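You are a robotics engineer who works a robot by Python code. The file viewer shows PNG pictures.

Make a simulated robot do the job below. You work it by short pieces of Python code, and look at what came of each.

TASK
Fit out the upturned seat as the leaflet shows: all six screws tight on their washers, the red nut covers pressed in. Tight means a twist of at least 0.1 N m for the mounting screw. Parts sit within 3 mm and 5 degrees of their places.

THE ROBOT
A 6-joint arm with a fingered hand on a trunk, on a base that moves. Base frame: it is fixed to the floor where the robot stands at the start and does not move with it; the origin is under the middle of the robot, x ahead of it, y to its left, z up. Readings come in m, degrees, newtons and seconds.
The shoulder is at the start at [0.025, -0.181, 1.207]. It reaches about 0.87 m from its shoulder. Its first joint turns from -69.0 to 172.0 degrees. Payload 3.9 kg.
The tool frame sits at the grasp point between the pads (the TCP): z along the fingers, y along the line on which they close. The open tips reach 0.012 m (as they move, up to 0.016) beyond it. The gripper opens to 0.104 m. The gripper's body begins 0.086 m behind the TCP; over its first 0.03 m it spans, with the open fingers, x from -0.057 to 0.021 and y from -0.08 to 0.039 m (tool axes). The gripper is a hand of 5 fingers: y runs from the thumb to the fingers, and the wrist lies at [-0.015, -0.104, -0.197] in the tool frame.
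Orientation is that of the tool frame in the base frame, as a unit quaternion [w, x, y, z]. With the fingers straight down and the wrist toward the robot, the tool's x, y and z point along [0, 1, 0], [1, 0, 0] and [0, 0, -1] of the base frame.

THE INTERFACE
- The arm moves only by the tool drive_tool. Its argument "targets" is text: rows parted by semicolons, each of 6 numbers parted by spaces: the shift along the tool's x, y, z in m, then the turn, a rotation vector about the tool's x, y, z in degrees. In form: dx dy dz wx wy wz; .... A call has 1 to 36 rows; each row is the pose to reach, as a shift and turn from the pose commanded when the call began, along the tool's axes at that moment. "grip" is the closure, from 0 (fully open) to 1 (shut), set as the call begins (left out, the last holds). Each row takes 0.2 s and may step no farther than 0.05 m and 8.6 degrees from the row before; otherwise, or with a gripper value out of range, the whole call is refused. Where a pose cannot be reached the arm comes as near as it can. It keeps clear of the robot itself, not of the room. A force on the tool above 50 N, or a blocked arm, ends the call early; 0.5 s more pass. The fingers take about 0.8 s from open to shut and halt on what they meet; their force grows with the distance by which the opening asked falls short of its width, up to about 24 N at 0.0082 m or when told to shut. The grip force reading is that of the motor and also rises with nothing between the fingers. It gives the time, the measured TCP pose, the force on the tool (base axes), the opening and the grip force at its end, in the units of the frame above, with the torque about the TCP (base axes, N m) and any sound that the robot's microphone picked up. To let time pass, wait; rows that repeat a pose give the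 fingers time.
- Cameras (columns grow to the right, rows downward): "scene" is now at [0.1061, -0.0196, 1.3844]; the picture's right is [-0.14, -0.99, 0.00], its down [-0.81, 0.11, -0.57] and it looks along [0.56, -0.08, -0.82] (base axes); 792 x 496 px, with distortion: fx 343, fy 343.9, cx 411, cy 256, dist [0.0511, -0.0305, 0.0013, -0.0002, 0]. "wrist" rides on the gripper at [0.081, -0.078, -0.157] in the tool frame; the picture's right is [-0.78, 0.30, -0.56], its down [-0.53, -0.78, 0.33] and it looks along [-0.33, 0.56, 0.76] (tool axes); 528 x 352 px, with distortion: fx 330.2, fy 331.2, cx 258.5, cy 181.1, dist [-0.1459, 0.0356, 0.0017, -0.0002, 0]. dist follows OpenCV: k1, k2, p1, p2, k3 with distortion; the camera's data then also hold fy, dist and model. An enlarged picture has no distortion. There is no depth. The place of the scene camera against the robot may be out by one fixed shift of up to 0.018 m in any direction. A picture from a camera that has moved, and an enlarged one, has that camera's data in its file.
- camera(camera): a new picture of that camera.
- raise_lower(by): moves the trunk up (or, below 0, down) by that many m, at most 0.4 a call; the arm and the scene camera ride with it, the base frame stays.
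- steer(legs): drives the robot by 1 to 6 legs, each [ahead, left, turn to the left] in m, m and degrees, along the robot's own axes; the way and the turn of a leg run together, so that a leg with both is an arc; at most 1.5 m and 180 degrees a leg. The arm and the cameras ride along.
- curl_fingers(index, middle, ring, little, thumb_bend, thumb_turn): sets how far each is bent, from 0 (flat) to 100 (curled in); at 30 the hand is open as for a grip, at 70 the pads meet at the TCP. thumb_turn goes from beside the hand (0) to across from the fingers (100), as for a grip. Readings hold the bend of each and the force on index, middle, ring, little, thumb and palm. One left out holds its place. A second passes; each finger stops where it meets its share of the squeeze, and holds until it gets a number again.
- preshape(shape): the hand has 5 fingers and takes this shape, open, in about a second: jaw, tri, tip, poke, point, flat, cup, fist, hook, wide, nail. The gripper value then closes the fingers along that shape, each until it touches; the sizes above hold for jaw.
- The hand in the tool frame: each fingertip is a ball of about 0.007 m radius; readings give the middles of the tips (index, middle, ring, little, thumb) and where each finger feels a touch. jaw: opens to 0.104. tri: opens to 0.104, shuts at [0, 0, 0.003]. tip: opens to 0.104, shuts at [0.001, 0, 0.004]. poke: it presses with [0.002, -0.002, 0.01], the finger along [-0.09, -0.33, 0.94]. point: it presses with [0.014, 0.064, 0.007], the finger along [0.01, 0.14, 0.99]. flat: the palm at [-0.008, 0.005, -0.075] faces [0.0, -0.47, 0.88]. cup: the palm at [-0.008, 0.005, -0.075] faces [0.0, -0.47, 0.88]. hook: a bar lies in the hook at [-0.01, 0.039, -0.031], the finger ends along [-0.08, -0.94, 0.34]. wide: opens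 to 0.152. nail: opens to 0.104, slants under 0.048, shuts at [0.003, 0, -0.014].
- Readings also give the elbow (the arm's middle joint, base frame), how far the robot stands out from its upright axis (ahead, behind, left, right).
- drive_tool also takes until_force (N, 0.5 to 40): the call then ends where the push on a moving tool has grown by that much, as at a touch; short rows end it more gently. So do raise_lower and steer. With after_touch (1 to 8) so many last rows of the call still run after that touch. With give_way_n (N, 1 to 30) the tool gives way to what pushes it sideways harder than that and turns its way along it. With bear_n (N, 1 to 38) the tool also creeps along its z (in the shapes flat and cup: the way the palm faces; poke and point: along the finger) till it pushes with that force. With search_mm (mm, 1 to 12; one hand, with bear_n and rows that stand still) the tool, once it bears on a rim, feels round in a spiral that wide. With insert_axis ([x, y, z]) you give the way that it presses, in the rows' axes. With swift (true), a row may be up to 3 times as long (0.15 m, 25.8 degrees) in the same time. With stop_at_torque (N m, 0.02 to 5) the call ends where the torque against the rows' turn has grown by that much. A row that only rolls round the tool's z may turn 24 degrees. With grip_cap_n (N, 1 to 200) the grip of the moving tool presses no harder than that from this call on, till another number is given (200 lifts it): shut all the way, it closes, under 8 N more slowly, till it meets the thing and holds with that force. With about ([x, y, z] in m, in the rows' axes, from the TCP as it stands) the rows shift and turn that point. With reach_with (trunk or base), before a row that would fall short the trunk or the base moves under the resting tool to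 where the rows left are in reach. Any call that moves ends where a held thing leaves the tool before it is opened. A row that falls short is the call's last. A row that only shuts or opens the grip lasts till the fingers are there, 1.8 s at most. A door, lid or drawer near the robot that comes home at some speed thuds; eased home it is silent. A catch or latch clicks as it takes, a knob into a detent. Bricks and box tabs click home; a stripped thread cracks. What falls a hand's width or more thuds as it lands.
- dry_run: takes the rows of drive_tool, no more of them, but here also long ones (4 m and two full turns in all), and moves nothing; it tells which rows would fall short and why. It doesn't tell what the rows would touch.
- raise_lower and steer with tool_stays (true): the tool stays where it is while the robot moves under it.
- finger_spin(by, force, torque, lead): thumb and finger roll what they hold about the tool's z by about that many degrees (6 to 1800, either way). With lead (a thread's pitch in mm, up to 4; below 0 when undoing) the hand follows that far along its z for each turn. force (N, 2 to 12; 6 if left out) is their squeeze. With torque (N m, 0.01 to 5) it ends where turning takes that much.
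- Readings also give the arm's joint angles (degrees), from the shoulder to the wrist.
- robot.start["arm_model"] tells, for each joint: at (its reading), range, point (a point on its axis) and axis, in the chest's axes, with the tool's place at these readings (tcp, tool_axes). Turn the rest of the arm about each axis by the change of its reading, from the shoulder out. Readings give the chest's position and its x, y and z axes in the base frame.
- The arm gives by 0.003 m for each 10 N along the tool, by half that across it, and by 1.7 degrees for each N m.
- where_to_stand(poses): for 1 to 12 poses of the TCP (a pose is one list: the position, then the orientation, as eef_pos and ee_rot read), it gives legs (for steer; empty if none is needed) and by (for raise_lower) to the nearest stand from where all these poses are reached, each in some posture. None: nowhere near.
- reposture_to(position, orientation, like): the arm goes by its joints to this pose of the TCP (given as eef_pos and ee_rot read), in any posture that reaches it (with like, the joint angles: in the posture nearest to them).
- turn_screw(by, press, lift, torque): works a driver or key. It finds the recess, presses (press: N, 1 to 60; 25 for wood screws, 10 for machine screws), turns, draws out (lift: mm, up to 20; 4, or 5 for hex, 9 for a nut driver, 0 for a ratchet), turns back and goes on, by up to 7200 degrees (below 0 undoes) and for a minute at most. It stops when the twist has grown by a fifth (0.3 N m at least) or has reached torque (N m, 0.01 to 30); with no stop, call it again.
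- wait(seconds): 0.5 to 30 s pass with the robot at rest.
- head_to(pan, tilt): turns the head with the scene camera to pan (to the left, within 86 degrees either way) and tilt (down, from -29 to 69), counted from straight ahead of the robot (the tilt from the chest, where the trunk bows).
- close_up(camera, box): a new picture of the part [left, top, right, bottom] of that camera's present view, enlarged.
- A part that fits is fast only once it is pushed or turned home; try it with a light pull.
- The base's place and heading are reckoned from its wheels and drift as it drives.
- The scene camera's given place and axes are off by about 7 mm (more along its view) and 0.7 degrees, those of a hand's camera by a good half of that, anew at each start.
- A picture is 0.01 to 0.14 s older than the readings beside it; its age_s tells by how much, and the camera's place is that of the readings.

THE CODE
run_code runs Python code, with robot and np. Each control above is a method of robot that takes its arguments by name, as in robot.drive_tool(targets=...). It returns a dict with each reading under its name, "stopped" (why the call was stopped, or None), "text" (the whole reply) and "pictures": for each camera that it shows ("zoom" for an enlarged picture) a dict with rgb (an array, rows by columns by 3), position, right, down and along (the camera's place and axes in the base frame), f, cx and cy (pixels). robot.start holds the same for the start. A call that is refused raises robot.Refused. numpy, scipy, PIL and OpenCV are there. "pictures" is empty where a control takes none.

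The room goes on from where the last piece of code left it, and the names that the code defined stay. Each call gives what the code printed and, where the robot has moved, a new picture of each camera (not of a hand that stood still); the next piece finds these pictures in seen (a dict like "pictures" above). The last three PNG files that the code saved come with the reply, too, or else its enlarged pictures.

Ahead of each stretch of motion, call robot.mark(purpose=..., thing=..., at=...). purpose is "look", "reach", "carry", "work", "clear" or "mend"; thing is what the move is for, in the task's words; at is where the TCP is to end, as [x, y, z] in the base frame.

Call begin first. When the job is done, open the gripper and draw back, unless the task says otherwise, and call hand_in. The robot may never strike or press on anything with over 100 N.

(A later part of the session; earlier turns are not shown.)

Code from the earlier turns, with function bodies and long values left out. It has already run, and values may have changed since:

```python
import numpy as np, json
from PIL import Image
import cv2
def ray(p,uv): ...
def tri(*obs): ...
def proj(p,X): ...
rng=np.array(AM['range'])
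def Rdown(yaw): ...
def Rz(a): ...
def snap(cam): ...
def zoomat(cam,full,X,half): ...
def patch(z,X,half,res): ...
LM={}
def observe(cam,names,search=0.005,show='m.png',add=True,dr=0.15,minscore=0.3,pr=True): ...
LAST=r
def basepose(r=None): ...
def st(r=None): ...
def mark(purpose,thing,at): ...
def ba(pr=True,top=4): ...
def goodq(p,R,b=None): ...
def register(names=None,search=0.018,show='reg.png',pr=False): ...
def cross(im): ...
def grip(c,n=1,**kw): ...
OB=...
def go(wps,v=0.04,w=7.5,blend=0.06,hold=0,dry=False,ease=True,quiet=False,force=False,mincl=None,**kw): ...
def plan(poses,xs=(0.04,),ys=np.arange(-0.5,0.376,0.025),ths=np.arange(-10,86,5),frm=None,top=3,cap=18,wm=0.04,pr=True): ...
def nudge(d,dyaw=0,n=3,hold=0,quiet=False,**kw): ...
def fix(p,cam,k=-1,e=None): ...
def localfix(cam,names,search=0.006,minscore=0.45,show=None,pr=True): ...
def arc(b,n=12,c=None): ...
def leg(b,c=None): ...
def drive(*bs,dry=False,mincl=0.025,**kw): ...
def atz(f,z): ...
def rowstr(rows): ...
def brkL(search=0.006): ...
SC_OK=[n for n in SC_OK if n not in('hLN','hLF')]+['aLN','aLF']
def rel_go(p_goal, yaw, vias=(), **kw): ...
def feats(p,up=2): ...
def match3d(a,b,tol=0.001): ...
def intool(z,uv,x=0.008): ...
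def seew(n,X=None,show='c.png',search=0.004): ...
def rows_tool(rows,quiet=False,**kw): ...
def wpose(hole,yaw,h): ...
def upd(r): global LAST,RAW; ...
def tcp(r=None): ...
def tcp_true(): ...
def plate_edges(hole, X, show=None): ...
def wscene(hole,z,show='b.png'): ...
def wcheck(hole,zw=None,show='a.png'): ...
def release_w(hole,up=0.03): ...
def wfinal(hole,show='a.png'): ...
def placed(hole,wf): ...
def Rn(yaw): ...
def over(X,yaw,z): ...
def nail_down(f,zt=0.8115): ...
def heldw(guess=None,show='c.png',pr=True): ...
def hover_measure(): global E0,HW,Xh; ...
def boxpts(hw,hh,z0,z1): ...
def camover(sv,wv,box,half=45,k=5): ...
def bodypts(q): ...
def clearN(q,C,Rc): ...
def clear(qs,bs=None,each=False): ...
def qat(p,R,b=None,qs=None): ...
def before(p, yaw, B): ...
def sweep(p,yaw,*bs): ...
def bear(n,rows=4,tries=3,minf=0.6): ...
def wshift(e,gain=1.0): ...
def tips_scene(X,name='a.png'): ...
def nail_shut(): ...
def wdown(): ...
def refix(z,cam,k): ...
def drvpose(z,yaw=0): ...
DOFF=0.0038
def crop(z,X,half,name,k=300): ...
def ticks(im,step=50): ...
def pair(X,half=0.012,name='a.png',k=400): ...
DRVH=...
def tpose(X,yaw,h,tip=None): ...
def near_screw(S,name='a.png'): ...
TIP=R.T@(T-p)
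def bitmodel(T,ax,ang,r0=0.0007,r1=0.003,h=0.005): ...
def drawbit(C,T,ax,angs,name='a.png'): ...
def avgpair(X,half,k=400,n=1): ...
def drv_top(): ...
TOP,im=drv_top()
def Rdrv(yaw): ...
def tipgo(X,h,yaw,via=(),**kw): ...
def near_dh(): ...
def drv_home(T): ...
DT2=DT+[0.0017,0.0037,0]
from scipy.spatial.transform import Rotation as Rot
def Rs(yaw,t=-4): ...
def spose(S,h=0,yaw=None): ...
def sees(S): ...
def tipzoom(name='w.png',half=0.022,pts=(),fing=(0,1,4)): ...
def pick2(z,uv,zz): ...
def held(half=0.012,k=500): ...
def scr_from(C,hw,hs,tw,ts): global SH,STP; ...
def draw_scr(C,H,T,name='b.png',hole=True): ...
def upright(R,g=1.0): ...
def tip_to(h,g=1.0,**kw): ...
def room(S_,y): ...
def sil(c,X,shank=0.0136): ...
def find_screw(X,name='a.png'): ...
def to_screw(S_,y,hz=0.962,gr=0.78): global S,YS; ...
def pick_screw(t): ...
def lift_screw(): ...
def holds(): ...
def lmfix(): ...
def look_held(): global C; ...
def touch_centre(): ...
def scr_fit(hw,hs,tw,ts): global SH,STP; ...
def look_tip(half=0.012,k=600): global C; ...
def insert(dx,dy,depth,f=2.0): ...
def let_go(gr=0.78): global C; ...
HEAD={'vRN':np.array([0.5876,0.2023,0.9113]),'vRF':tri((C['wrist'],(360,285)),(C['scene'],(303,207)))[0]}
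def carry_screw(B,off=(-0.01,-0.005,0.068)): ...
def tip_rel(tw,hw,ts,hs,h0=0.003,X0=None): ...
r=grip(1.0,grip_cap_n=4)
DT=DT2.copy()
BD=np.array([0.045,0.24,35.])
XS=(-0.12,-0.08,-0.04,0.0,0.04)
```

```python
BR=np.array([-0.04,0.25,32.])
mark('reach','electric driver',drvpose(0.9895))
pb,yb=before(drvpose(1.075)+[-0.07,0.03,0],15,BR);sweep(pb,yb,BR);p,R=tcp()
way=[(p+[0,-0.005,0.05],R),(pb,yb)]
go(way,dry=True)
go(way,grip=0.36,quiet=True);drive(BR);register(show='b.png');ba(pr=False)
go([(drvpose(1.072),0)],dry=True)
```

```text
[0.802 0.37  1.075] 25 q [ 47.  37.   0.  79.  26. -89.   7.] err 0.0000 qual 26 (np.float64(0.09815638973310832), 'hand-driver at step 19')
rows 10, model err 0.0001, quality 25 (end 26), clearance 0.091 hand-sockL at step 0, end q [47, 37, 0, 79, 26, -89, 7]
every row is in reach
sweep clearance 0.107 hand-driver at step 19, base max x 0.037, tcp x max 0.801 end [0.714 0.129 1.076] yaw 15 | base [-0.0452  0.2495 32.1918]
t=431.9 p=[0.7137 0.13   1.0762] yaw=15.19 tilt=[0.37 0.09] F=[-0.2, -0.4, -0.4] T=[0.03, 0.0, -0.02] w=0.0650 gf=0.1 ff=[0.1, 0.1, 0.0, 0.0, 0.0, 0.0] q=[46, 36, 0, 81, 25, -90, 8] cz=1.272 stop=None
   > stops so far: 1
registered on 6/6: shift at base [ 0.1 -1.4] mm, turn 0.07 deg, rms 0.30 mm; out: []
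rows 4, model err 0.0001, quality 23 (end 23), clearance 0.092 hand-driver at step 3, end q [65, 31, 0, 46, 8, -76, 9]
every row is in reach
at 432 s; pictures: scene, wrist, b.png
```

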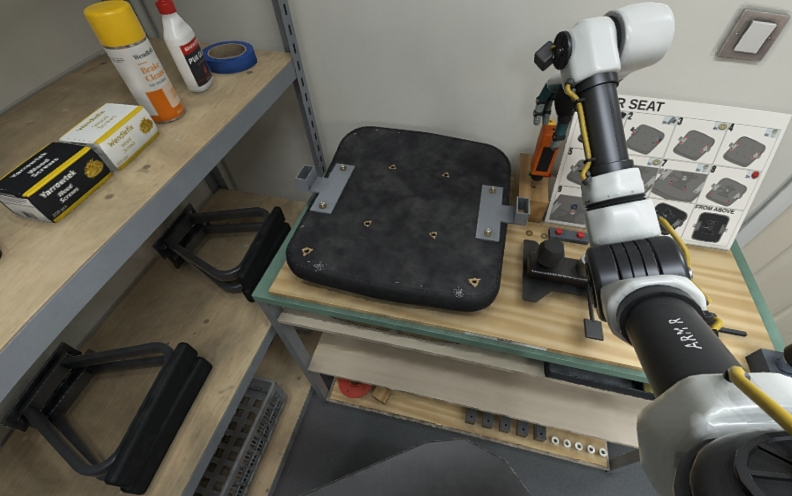

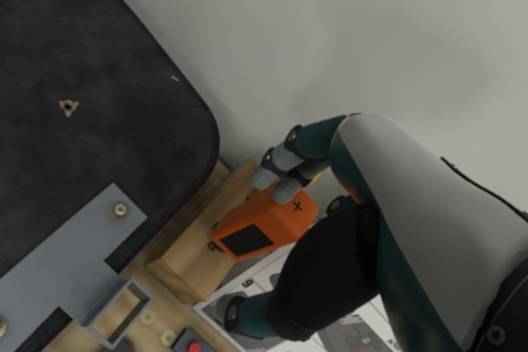

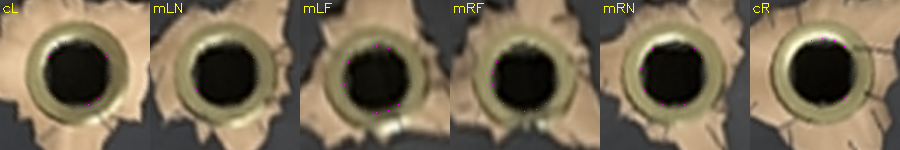

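```python
localfix('wrist',['mRF','mLF','mRN','dh'],0.005,0.55)
z=zoomat('wrist',snap('wrist'),DT,0.035);im,n=patch(z,DT,0.035,0.0001);Image.fromarray(ticks(cross(im))).save('a.png')
C=pair(np.array([0.785,0.102,0.93]),0.04,'b.png',600)
```

```text
localfix wrist ['mRF', 'dh'] e/sig [-0.1  0.1  0.8  0.1  0.1 -0.3] max res 0.3
at 432 s; pictures: a.png, b.png
```

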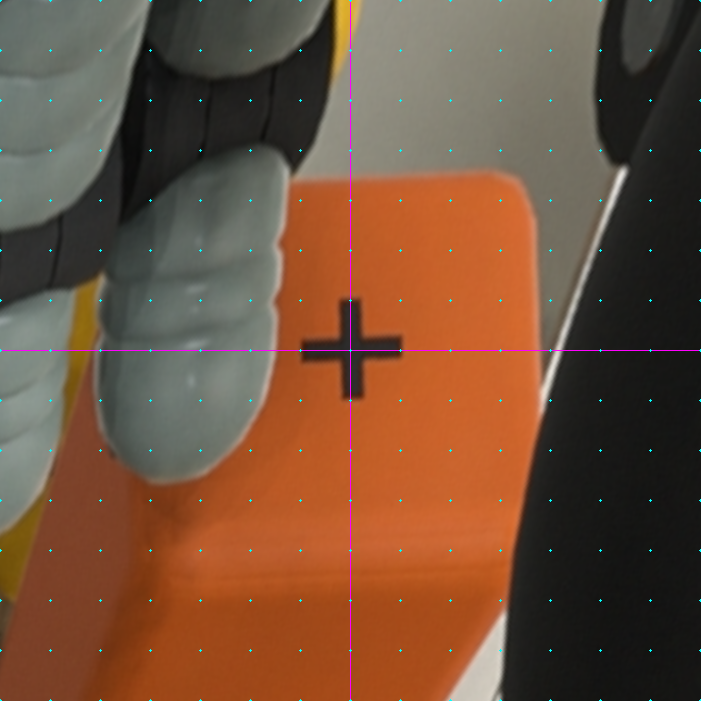

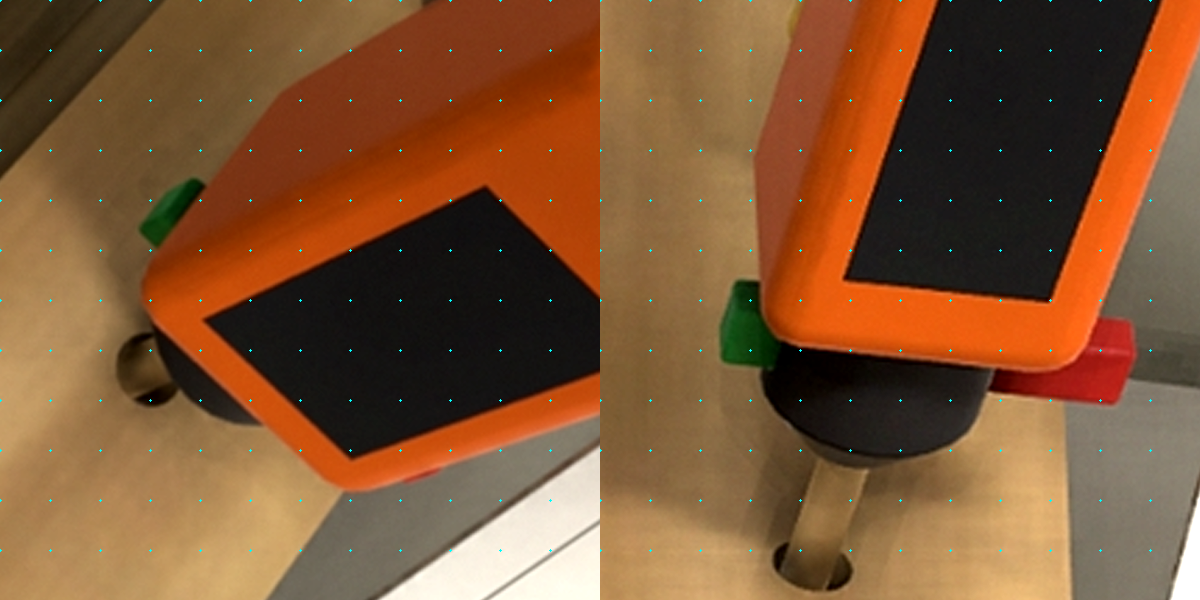

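```python
rel_go(drvpose(0.9895,2),2,vias=[(drvpose(1.074,2),2),(drvpose(1.05,2),2)],blend=0.02,v=0.03,mincl=0.0)
tp,im=drv_top();print(tp,LAST['fingertips']);Image.fromarray(cross(im)).resize((480,480)).save('a.png')
```

```text
t=433.6 p=[0.7851 0.1001 0.9882] yaw=2.03 tilt=[0.18 0.1 ] F=[-0.1, -0.7, 0.4] T=[0.04, 0.0, -0.01] w=0.0650 gf=0.0 ff=[0.1, 0.1, 0.0, 0.0, 0.0, 0.1] q=[56, 31, 0, 46, 12, -68, 9] cz=1.272 stop=None
   > joints allow a turn about the tool's z of: [40.0, -30.0]
   > stops so far: 1
[ 0.002   0.0008 -0.051 ] [[0.0091, 0.0399, 0.004], [-0.009, 0.0404, 0.0042], [-0.0248, -0.0063, -0.0554], [-0.0363, -0.0085, -0.0617], [-0.0001, -0.0421, 0.004]]
at 434 s; pictures: scene, wrist, a.png
```

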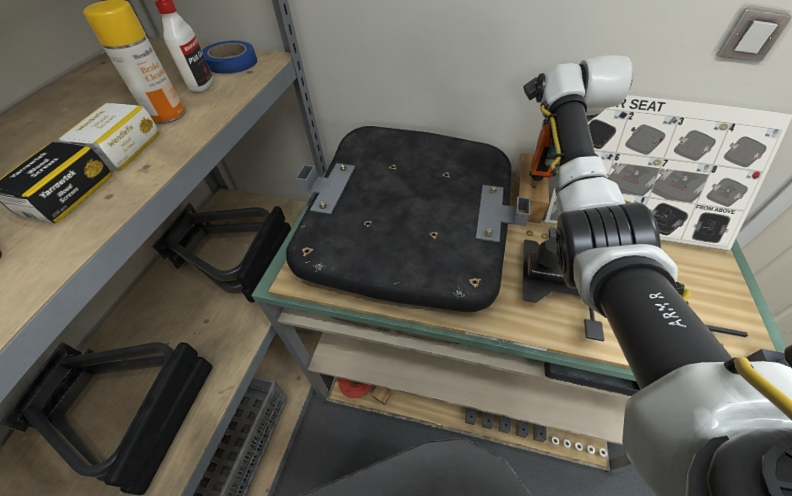

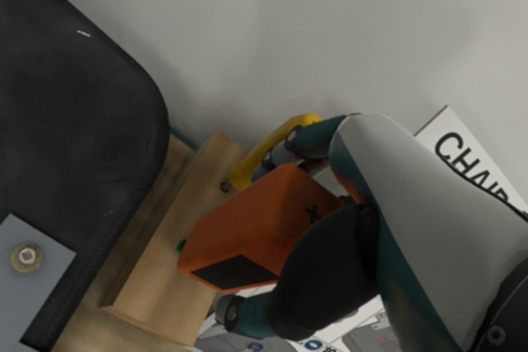

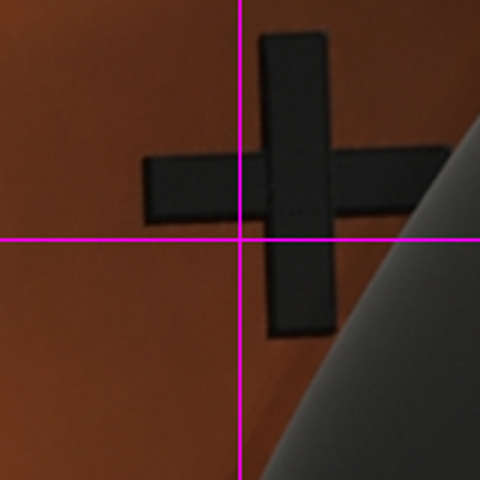

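```python
grip(1.0,grip_cap_n=200);print(LAST.get('touch'))
OBD=OB.pop('driver');
mark('carry','electric driver',HEAD['vRF']+[0,0,0.175])
rows_tool([[0,0,-z_] for z_ in(0.004,0.012,0.028,0.05,0.075,0.098)]);print(LAST.get('touch'))
HELD=list(DRVH)
TOP,im=drv_top();print(TOP)
p,R=tcp_true();C=pair(p+R@np.array([0,0,0.165]),0.016,'a.png',600)
```

```text
t=435.8 p=[0.7848 0.1002 0.988 ] yaw=2.04 tilt=[0.1  0.09] F=[-0.1, 1.2, -0.1] T=[0.03, 0.03, 0.02] w=0.0335 gf=23.6 ff=[12.2, 10.9, 0.0, 0.0, 23.4, 0.0] q=[56, 31, 0, 46, 12, -68, 9] cz=1.272 stop=None
   > mean force: [-0.07, 0.04, -0.01]
   > touch: [[0.0088, 0.0196, 0.0042], [-0.0091, 0.0204, 0.004], -, -, [0.0004, -0.0227, 0.0027]]
   > joints allow a turn about the tool's z of: [40.0, -30.0]
   > stops so far: 1
   tips [[0.008, 0.0236, 0.0036], [-0.0092, 0.0244, 0.0037], [-0.0254, -0.0072, -0.0608], [-0.0364, -0.007, -0.0672], [-0.0003, -0.0265, 0.0036]]
[[0.0088, 0.0196, 0.0042], [-0.0091, 0.0204, 0.004], None, None, [0.0004, -0.0227, 0.0027]]
t=437.5 p=[0.7867 0.101  1.0862] yaw=1.97 tilt=[0.13 0.11] F=[-0.2, 0.3, -3.7] T=[-0.02, 0.0, -0.01] w=0.0332 gf=24.3 ff=[11.9, 10.9, 0.0, 0.0, 22.9, 0.0] q=[65, 31, 0, 49, 9, -79, 8] cz=1.273 stop=None
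   > touch: [[0.008, 0.0199, 0.0043], [-0.0093, 0.0201, 0.004], -, -, [0.0006, -0.0211, 0.0025]]
   > joints allow a turn about the tool's z of: [50.0, -30.0]
   > stops so far: 1
[[0.008, 0.0199, 0.0043], [-0.0093, 0.0201, 0.004], None, None, [0.0006, -0.0211, 0.0025]]
[ 0.003   0.0009 -0.051 ]
at 438 s; pictures: scene, wrist, a.png
```

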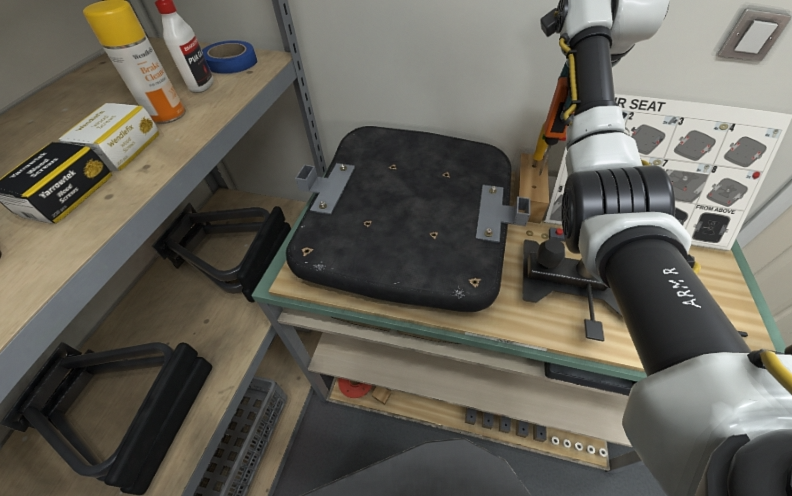

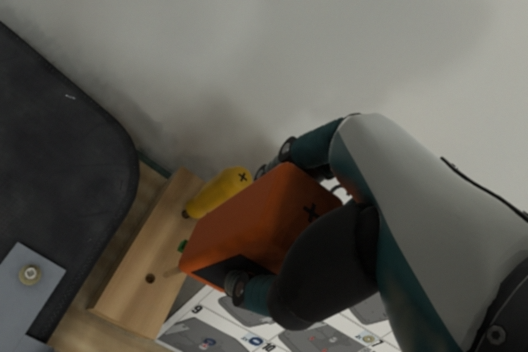

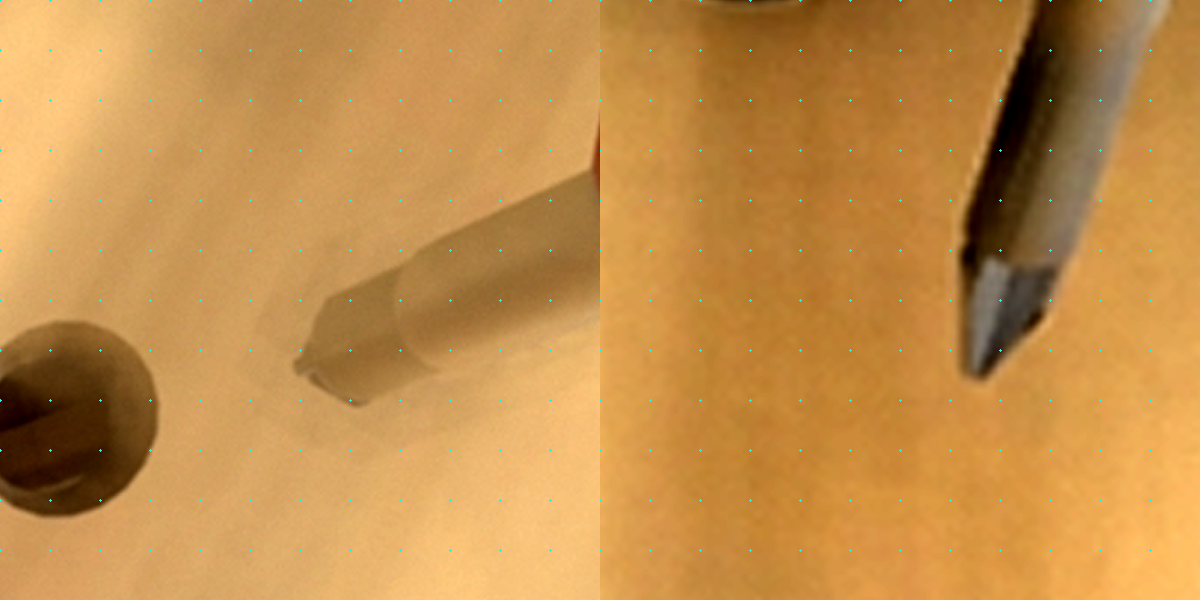

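```python
T,e=tri((C['wrist'],(299,369)),(C['scene'],(377,377)));p,R=tcp_true();print(R.T@(T-p),e)
o,dv=ray(C['wrist'],(299,369));ot,dt=R.T@(o-p),R.T@dv;TIP=ot+dt*(0.1683-ot[2])/dt[2];print(TIP)
HOLE='vRF';YD=25
tipgo(HEAD[HOLE],0.008,YD,via=[[0.02,-0.03,0.018]],v=0.03,mincl=0.004)
def look_drv(half=0.014):
    global C
    lmfix();p,R=tcp_true();print('expected tip - head',((p+R@TIP-HEAD[HOLE])*1000).round(2));C=pair(HEAD[HOLE]+[0,0,0.001],half,'a.png',600)
look_drv()
```

```text
[-0.0035 -0.0026  0.1676] [0.0011455394908593405, 0.0011455394908592492]
[-0.0025 -0.0024  0.1683]
t=439.2 p=[0.7286 0.1981 1.0867] yaw=24.76 tilt=[0.03 1.6 ] F=[-0.5, 0.1, -2.7] T=[-0.01, 0.0, -0.03] w=0.0332 gf=24.4 ff=[12.0, 11.0, 0.1, 0.0, 22.8, 0.0] q=[56, 28, 0, 71, 23, -90, -2] cz=1.273 stop=None
   > touch: [[0.0079, 0.0194, 0.0046], [-0.0092, 0.0199, 0.004], -, -, [0.0, -0.0221, 0.0034]]
   > joints allow a turn about the tool's z of: [90.0, -40.0]
   > stops so far: 1
localfix wrist ['mRF', 'mLF'] e/sig [ 1.5 -0.9  0.6  0.2  0.5  0.3] max res 0.2
expected tip - head [-0.42 -0.07  7.86]
at 439 s; pictures: scene, wrist, a.png
```

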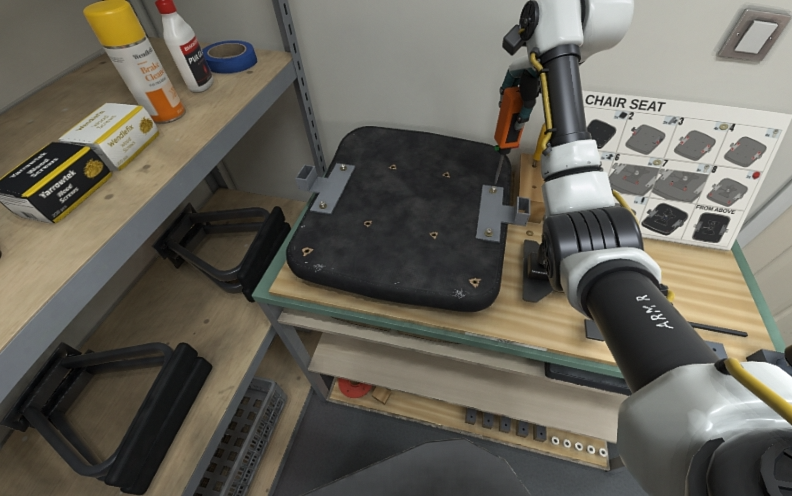

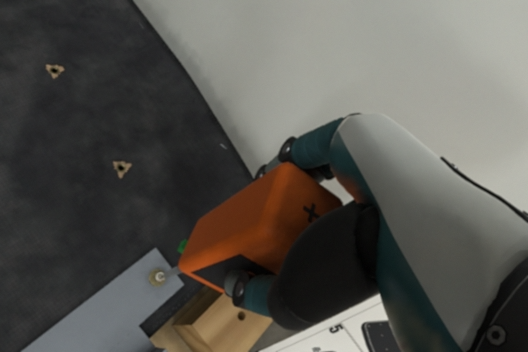

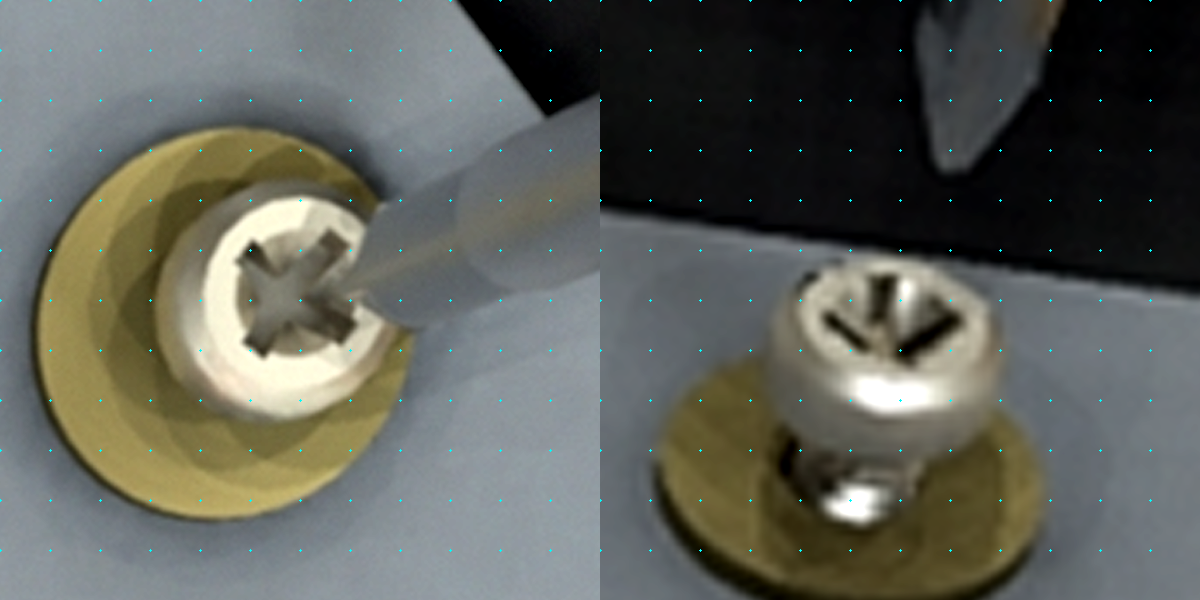

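```python
d=tip_rel((335,291),(297,293),(352,170),(292,317),0.008,HEAD[HOLE])
```

```text
tip-hole [-1.4  -0.55  9.55] [ 1.6  0.6 -1.6  1.3  2.2]
at 439 s; pictures: none, as the robot has not moved
```

```python
nudge([0.0015,0.0005,-0.0058],n=2);look_drv()
```

```text
t=439.9 p=[0.7301 0.2004 1.0813] yaw=24.84 tilt=[-0.    1.61] F=[0.3, 0.2, -3.2] T=[-0.01, 0.01, -0.02] w=0.0332 gf=24.4 ff=[12.0, 10.8, 0.0, 0.1, 22.8, 0.0] q=[56, 28, 0, 70, 23, -89, -2] cz=1.273 stop=None
   > touch: [[0.0077, 0.0202, 0.0038], [-0.0093, 0.0204, 0.004], -, -, [0.0, -0.0212, 0.0031]]
   > joints allow a turn about the tool's z of: [90.0, -40.0]
   > stops so far: 1
localfix wrist ['mRF', 'mLF'] e/sig [ 0.5 -0.7  0.   0.1 -0.2  0.6] max res 0.5
expected tip - head [0.68 0.83 2.67]
at 440 s; pictures: scene, wrist, a.png
```

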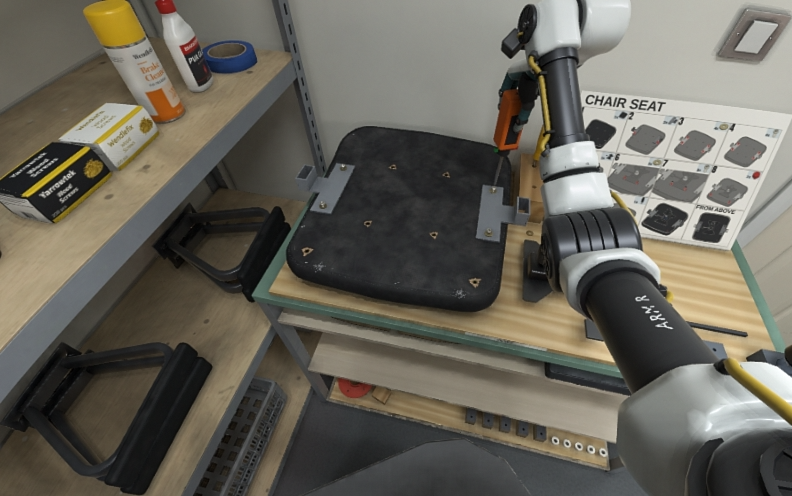

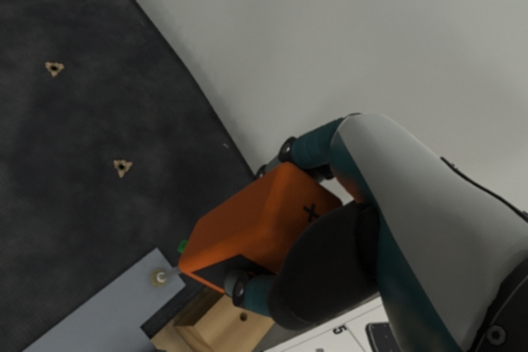

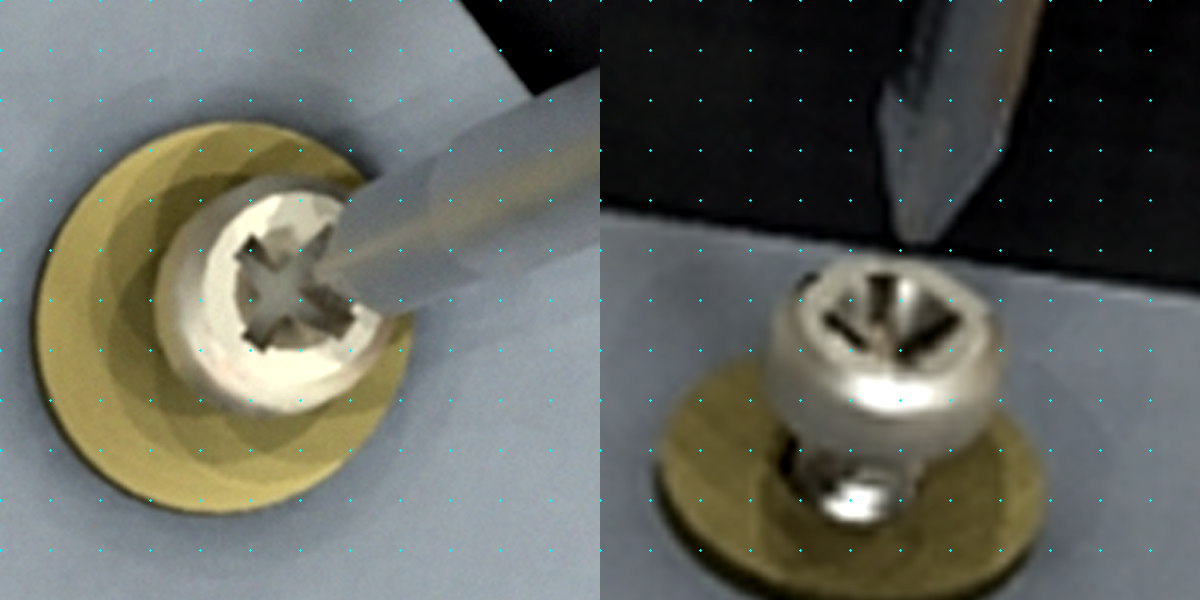

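```python
d=tip_rel((317,276),(297,288),(313,238),(292,317),0.0045,HEAD[HOLE])
p,R=tcp_true();TIP=R.T@(HEAD[HOLE]+d-p);print(TIP)
mark('work','bracket screw',p-[0,0,0.012])
r=upd(robot.turn_screw(by=3600,press=10,torque=0.35));st(r);print(r['text'])
look_drv(0.016)
```

```text
tip-hole [-0.46  0.15  4.95] [ 0.6  0.3 -0.7  0.4  0.6]
[-0.0025 -0.0037  0.166 ]
Traceback (most recent call last):
  File "code191", line 4, in <module>
    r=upd(robot.turn_screw(by=3600,press=10,torque=0.35));st(r);print(r['text'])
          ~~~~~~~~~~~~~~~~^^^^^^^^^^^^^^^^^^^^^^^^^^^^^^
Refused: null is not a number from 0 to 20
at 440 s; pictures: none, as the robot has not moved
```

```python
r=upd(robot.turn_screw(by=3600,press=10,lift=4,torque=0.35));st(r);print(r['text'])
look_drv(0.016)
```

```text
t=484.6 p=[0.7298 0.1981 1.0551] yaw=24.81 tilt=[0.57 2.57] F=[0.6, 0.0, -0.3] T=[-0.02, 0.02, 0.01] w=0.0000 gf=24.2 ff=[0.0, 0.0, 0.0, 0.0, 0.1, 0.0] q=[52, 28, 0, 72, 24, -85, -1] cz=1.272 stop=the held thing left the tool; the commanded pose is now the measured one
   > stops so far: 1
   > turned: 0.0
clock: 484.6
eef_pos: [0.7359, 0.2033, 1.0562]
ee_rot: [-0.008, 0.535, 0.845, 0.022]
force: [0.6, 0.0, -0.3]
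wrist_torque: [-0.02, 0.02, 0.01]
grip_width: 0.0
grip_force: 24.2
shape: tri
bend: [71.0, 72.0, 100.0, 100.0, 70.0, 100.0]
finger forces: [0.0, 0.0, 0.0, 0.0, 0.1, 0.0]
fingertips: [[0.0111, 0.0032, 0.0029], [-0.01, 0.0013, 0.0036], [-0.0253, -0.0069, -0.0633], [-0.037, -0.0067, -0.0681], [0.0008, 0.0015, 0.0013]]
joint angles: [51.7, 28.3, 0.0, 71.6, 24.5, -85.1, -1.3]
elbow: [0.3641, 0.1015, 1.1115]
trunk travel left (down, up): [-0.376, 0.081]
robot x, y, heading: [-0.0393, 0.2448, 32.8]
stands out: [0.667, 0.304, 0.297, 0.523]
chest position: [-0.0516, 0.2286, 1.2722]
chest axes: [[0.8387, 0.5442, -0.0205], [-0.5443, 0.8389, 0.0034], [0.019, 0.0083, 0.9998]]
head pan, tilt: [-19.9, 50.0]
stops so far: 1
stopped: the held thing left the tool; the commanded pose is now the measured one
turned: 0.0
localfix wrist ['mRF', 'mLF'] e/sig [ 1.  -0.5  0.4  0.1  0.3  0.3] max res 0.1
expected tip - head [  0.16   0.22 -21.73]
at 487 s; pictures: scene, wrist, a.png
```

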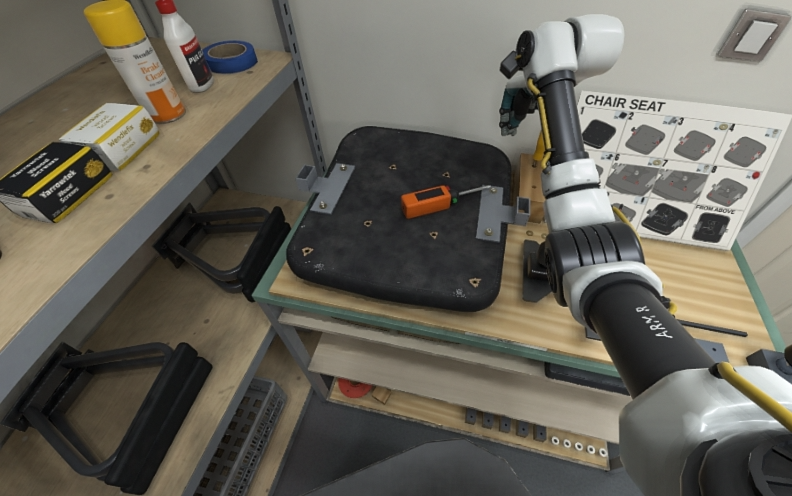

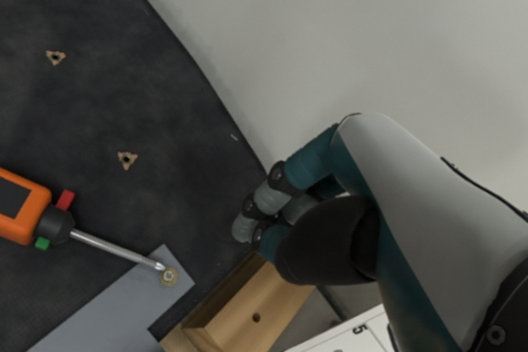

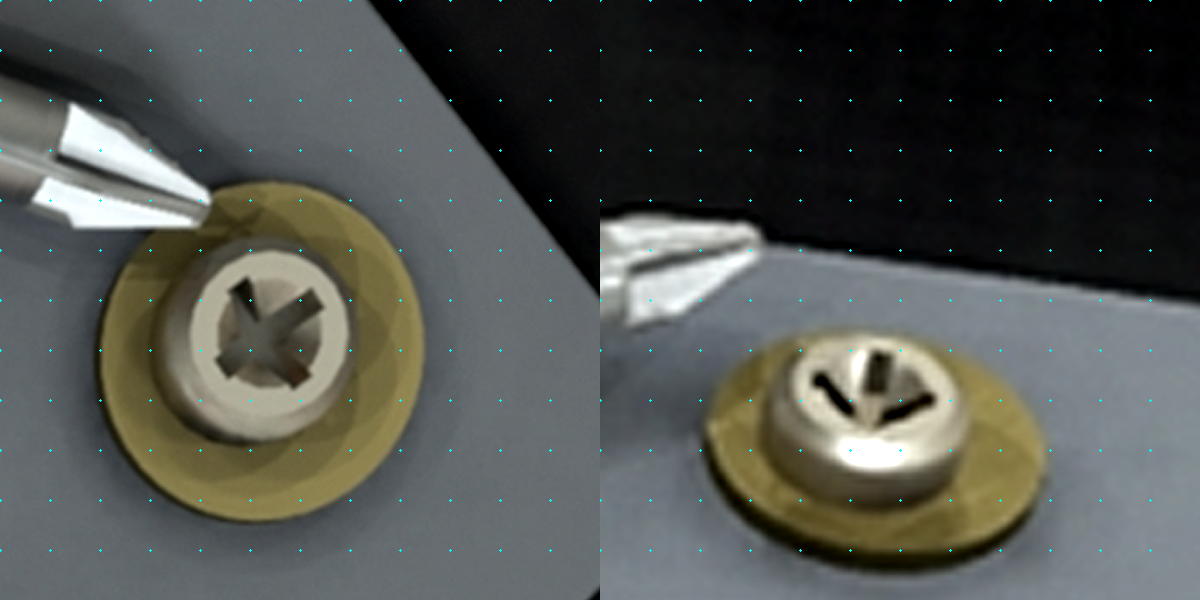

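```python
HELD=[]
localfix('scene',['mRF','mLF','mRN','mLN','cR','cL','kN','kF'],0.003,0.6)
X=np.array([0.655,0.30,0.935]);z=zoomat('scene',snap('scene'),X,0.13);Image.fromarray(z['rgb']).save('s.png')
im,n=patch(z,X,0.13,0.0003);Image.fromarray(ticks(im)).save('a.png');print(n)
z2=zoomat('wrist',snap('wrist'),[0.68,0.27,0.915],0.06);Image.fromarray(z2['rgb']).resize((1056,704)).save('w.png')
```

```text
localfix scene ['mRN', 'cR'] e/sig [ 0.4 -0.5  0.4  0.4  0.4  0.1] max res 0.4
433
at 492 s; pictures: s.png, a.png, w.png
```

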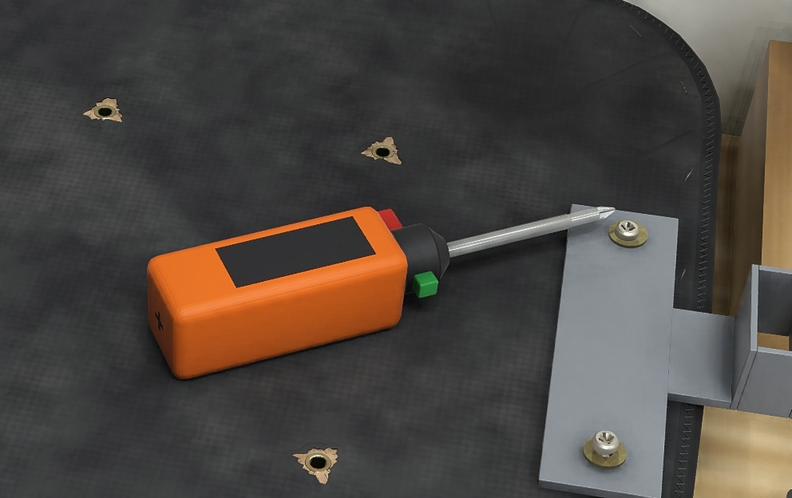

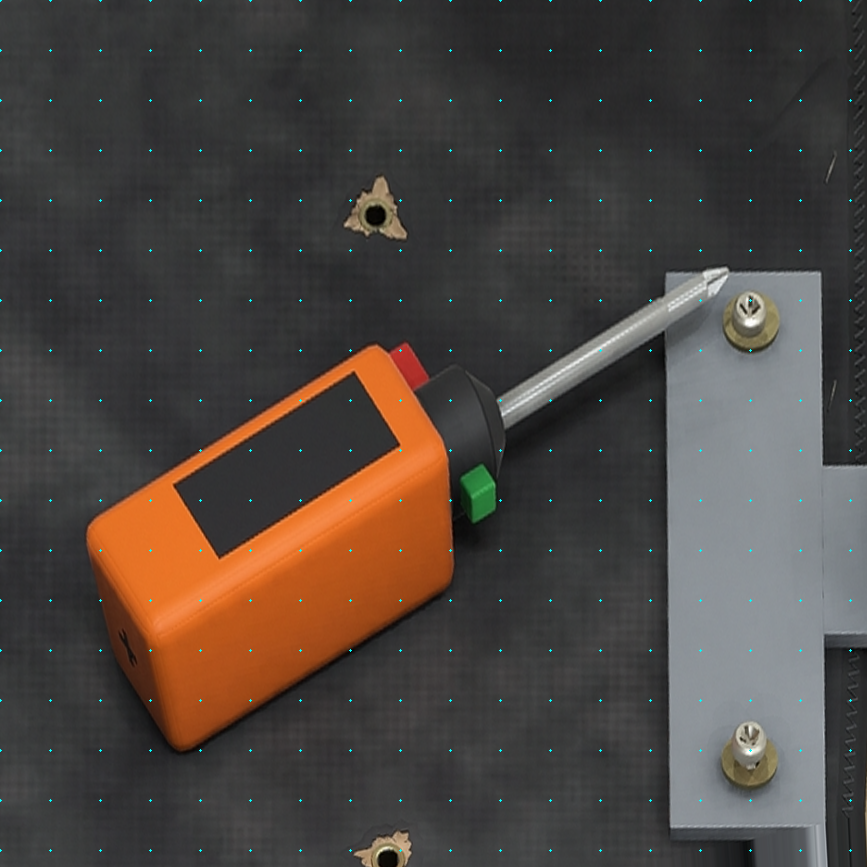

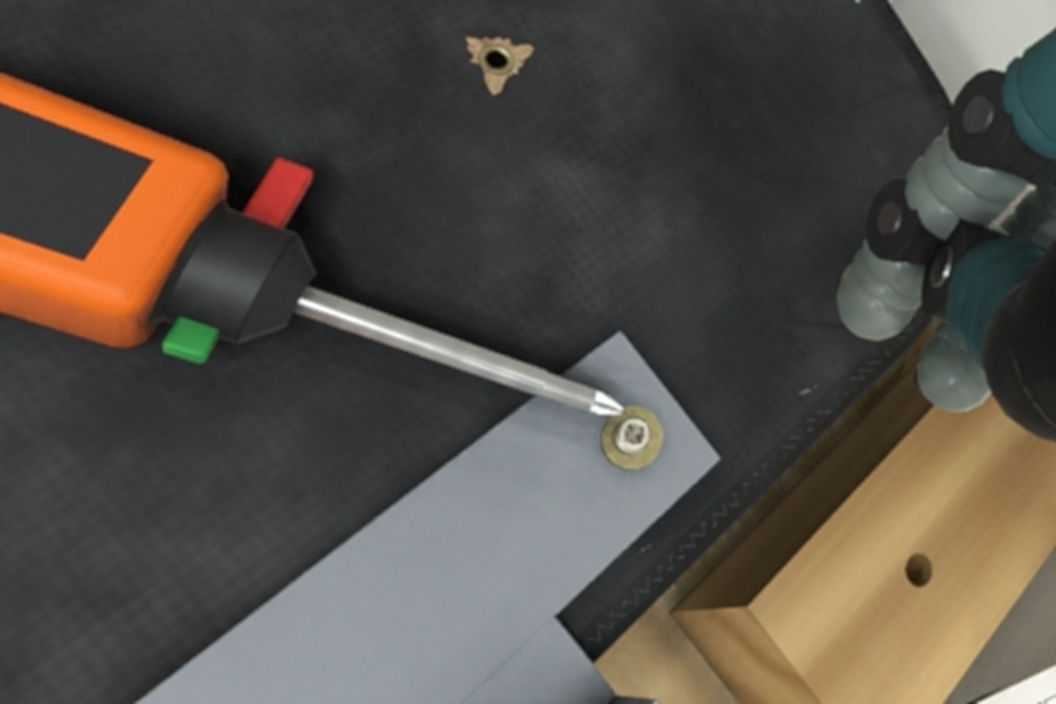

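```python
o=observe('scene',['mRF','mLF','mRN','mLN','cR','cL','kN','kF','dh'],search=0.008,add=False,show='b.png',dr=0.06)
o=observe('wrist',['mRF','mLF','dh'],search=0.008,add=False,show=None,dr=0.06)
X=np.array([0.675,0.29,0.9152]);T=[]
for cam in('wrist','scene'):
    z=zoomat(cam,snap(cam),X,0.05);T.append(ticks(patch(z,X,0.05,0.0002)[0]))
Image.fromarray(np.hstack(T)).save('a.png')
```

```text
mRF [0.7717 0.3214 0.8948] d(mm)=[0.36 0.03] r=3.50 s=0.72
mLF [0.7725 0.4617 0.8948] d(mm)=[0.42 0.27] r=3.53 s=0.69
mRN [0.5633 0.3175 0.8948] d(mm)=[0.05 0.04] r=3.49 s=0.75
mLN [0.5642 0.4676 0.8948] d(mm)=[0.12 0.15] r=3.51 s=0.75
cR [0.4586 0.2179 0.8948] d(mm)=[-0.06 -0.06] r=3.55 s=0.77
cL [0.4605 0.5682 0.8948] d(mm)=[-0.06  0.17] r=3.54 s=0.69
kN [ 0.4896 -0.1174  0.8327] d(mm)=[-0.32 -7.22] r=3.77 s=0.14
kF [ 0.6366 -0.1085  0.8327] d(mm)=[-3.41  2.41] r=3.30 s=0.30
dh [0.7852 0.1008 0.8847] d(mm)=[ 0.51 -0.4 ] r=5.44 s=0.91
mRF [0.7707 0.3199 0.8948] d(mm)=[-0.66 -1.52] r=3.53 s=0.83
mLF [0.7714 0.4594 0.8948] d(mm)=[-0.72 -2.06] r=3.52 s=0.78
dh [0.7835 0.1    0.8847] d(mm)=[-1.2  -1.28] r=5.43 s=0.91
at 499 s; pictures: b.png, a.png
```

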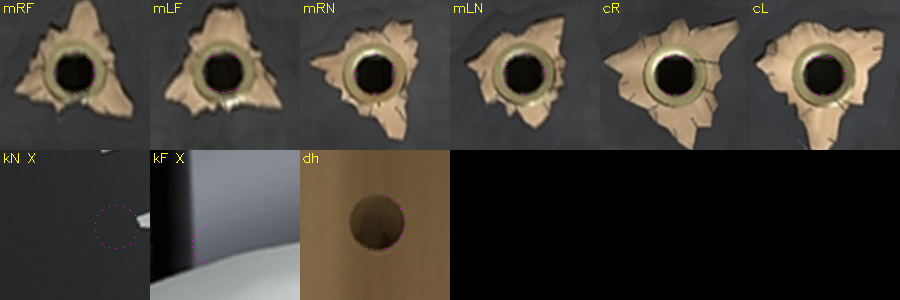

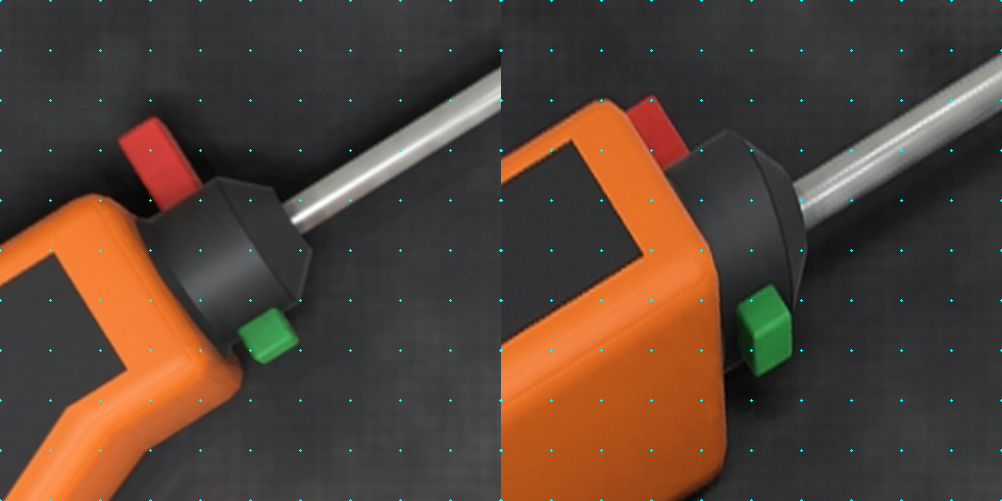

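```python
DDIR=np.array([np.cos(np.radians(-57.3)),np.sin(np.radians(-57.3)),0]);DREAR=np.array([0.6085,0.3965,0.9152]);G=DREAR+0.06*DDIR
Ry=lambda a:Rot.from_euler('y',a,degrees=True).as_matrix()
def lying(phi):
    R=Rdown(32.7)@Ry(-phi);return G-R@np.array([0,-0.001,0.0035]),R
def standing(phi,psi,h=0):   # psi: turn of the driver from its first heading
    z=np.array([np.cos(np.radians(phi)),0,-np.sin(np.radians(phi))]);y=np.array([0,-1.,0]);R=Rz(np.radians(psi))@np.c_[np.cross(y,z),y,z]
    return np.array([0.7847,0.1012,1.0412-0.06+h])-R@np.array([0,-0.001,0.0035]),R
for phi in(0,25,45):
    print('phi',phi,'pick');plan([lying(phi)],xs=XS,top=1)
    for psi in(0,30,60,90):
        print('   stand psi',psi,end=' ');plan([standing(phi,psi),standing(phi,psi,0.085)],xs=XS,top=1)
```

```text
phi 0 pick
[-0.04  0.25 35.  ] margin 23 clr 0.076 [[34, 11, 0, 81, 10, -77, 1]]
   stand psi 0 [-0.12  0.15 75.  ] margin -16 clr -0.033 [[0, 53, 0, 37, -36, -69, -148], [-24, 70, 0, 62, -9, -82, -148]]
   stand psi 30 [  0.04    0.375 -10.   ] margin -9 clr -0.004 [[41, -3, 0, 51, 45, -1, 43], [41, -6, 0, 58, -7, -8, 92]]
   stand psi 60 [-0.04  0.25 30.  ] margin -2 clr -0.004 [[27, 44, 0, 49, 141, -20, -13], [21, 45, 0, 73, 74, -9, 59]]
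   stand psi 90 [ 0.04   0.125 25.   ] margin 16 clr 0.047 [[37, 32, 0, 48, 117, -49, -2], [32, 36, 0, 70, 105, -42, 21]]
phi 25 pick
[-0.04  0.25 40.  ] margin 18 clr 0.065 [[30, 6, 0, 82, -19, -75, -3]]
   stand psi 0 [-0.04   0.275 30.   ] margin 18 clr 0.044 [[36, 19, 0, 52, -53, -60, 154], [39, 20, 0, 63, -46, -68, 141]]
   stand psi 30 [-0.04  0.25 30.  ] margin 19 clr 0.038 [[24, 28, 0, 68, -25, -37, 130], [27, 31, 0, 80, -15, -50, 119]]
   stand psi 60 [ 0.   0.2 25. ] margin 18 clr 0.073 [[24, 28, 0, 78, 28, -32, 73], [27, 32, 0, 87, 27, -43, 78]]
   stand psi 90 [ 0.04   0.225 25.   ] margin 19 clr 0.080 [[31, 43, 0, 63, 92, -52, 14], [32, 48, 0, 74, 87, -54, 29]]
phi 45 pick
[-0.08  0.3  40.  ] margin 19 clr 0.063 [[29, 7, 0, 73, -36, -64, -5]]
   stand psi 0 [-0.04  0.25 30.  ] margin 25 clr 0.095 [[48, 16, 0, 46, -41, -72, 132], [52, 17, 0, 54, -39, -81, 122]]
   stand psi 30 [-0.04  0.25 30.  ] margin 28 clr 0.089 [[34, 26, 0, 68, -13, -59, 103], [40, 28, 0, 75, -10, -70, 97]]
   stand psi 60 [-0.04  0.25 30.  ] margin 21 clr 0.118 [[32, 38, 0, 68, 29, -48, 64], [37, 41, 0, 75, 30, -59, 66]]
   stand psi 90 [ 0.    0.25 30.  ] margin 18 clr 0.104 [[37, 46, 0, 59, 71, -58, 17], [40, 50, 0, 67, 69, -65, 26]]
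at 499 s; pictures: none, as the robot has not moved
```

```python
PHI=42
print(rng,basepose())
for P_ in(lying(PHI),standing(PHI,0),standing(PHI,0,0.085)):
    q,m=goodq(*P_);print(P_[0],m,q.round(),clear(q[None],each=True))
pl,Rl=lying(PHI);p,R=tcp()
way=[(pl+[0,0,0.09],Rl),(pl+[0,0,0.045],Rl)]
go(way,dry=True);
```

```text
[[ -66.  170.]
 [ -23.  147.]
 [   0.    0.]
 [   2.  144.]
 [-164.  164.]
 [-115.  115.]
 [-172.  172.]] [-0.0462  0.2476 32.2734]
[0.6405 0.3485 0.9178] 4.059000256803728 [ 35.  -8.   0.  65. -47. -62.  -4.] {'upper': 0.15, 'elbow': 0.086, 'fore': 0.076, 'wrist': 0.088, 'hand': 0.06, 'cam': 0.067}
[0.7821 0.1002 0.9835] 26.238881304268034 [ 45.  19.   0.  48. -41. -71. 135.] {'upper': 0.119, 'elbow': 0.086, 'fore': 0.094, 'wrist': 0.101, 'hand': 0.074, 'cam': 0.138}
[0.7821 0.1002 1.0685] 32.02685796300071 [ 49.  20.   0.  56. -38. -80. 125.] {'upper': 0.134, 'elbow': 0.127, 'fore': 0.137, 'wrist': 0.18, 'hand': 0.143, 'cam': 0.223}
rows 9, model err 0.0000, quality 3 (end 3), clearance 0.099 elbow-seat at step 8, end q [37, -9, 0, 70, -45, -67, -10]
every row is in reach
at 503 s; pictures: scene, wrist
```

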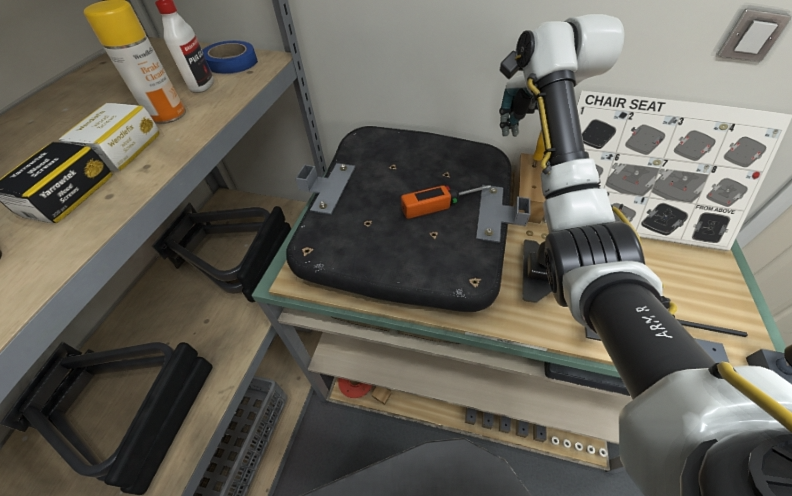

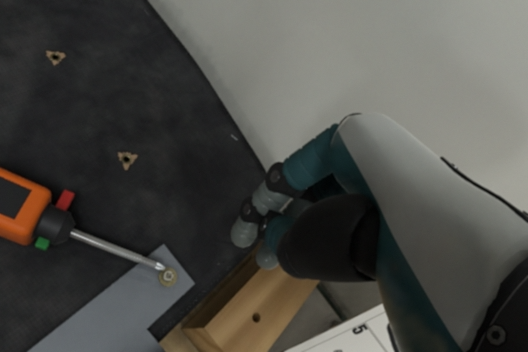

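```python
go(way+[(pl,Rl)],dry=True)
mark('mend','electric driver',pl)
go(way,grip=0.36)
print(LAST['fingertips'])
localfix('wrist',['mRF','mLF','mRN','mLN','cR'],0.005,0.55)
z=zoomat('wrist',snap('wrist'),G+[0,0,0.02],0.06);im=np.ascontiguousarray(cv2.resize(z['rgb'],None,fx=2,fy=2))
side=np.cross([0,0,1],DDIR)
for s_ in(0,0.03,0.06,0.09,0.107):
    for a in(-0.02,0,0.02):
        u=proj(z,DREAR+s_*DDIR+a*side+[0,0,0.0205-abs(a)*0.1])[0]*2;cv2.drawMarker(im,(int(u[0]),int(u[1])),(0,255,0),0,10)
Image.fromarray(im).save('w.png');print(tcp_true()[0]-pl)
```

```text
rows 10, model err 0.0000, quality 3 (end 4), clearance 0.060 hand-seat at step 9, end q [35, -8, 0, 65, -47, -62, -4]
every row is in reach
t=508.8 p=[0.6384 0.3482 0.9618] yaw=32.39 tilt=[ 20.57 -32.31] F=[-0.6, -0.3, 0.4] T=[0.01, 0.02, 0.0] w=0.0677 gf=0.2 ff=[0.1, 0.0, 0.1, 0.1, 0.1, 0.1] q=[37, -9, 0, 70, -46, -68, -9] cz=1.273 stop=None
   > joints allow a turn about the tool's z of: [80.0, -90.0]
   > stops so far: 1
[[0.0099, 0.0402, 0.004], [-0.0094, 0.0406, 0.0042], [-0.0252, -0.0072, -0.0561], [-0.0358, -0.0085, -0.0621], [0.0002, -0.0425, 0.0033]]
localfix wrist ['mRF', 'mLF', 'mRN', 'mLN'] e/sig [-0.1 -0.4  0.4  2.2  0.2  2.6] max res 2.5
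[-0.0021 -0.0003  0.044 ]
at 510 s; pictures: scene, wrist, w.png
```

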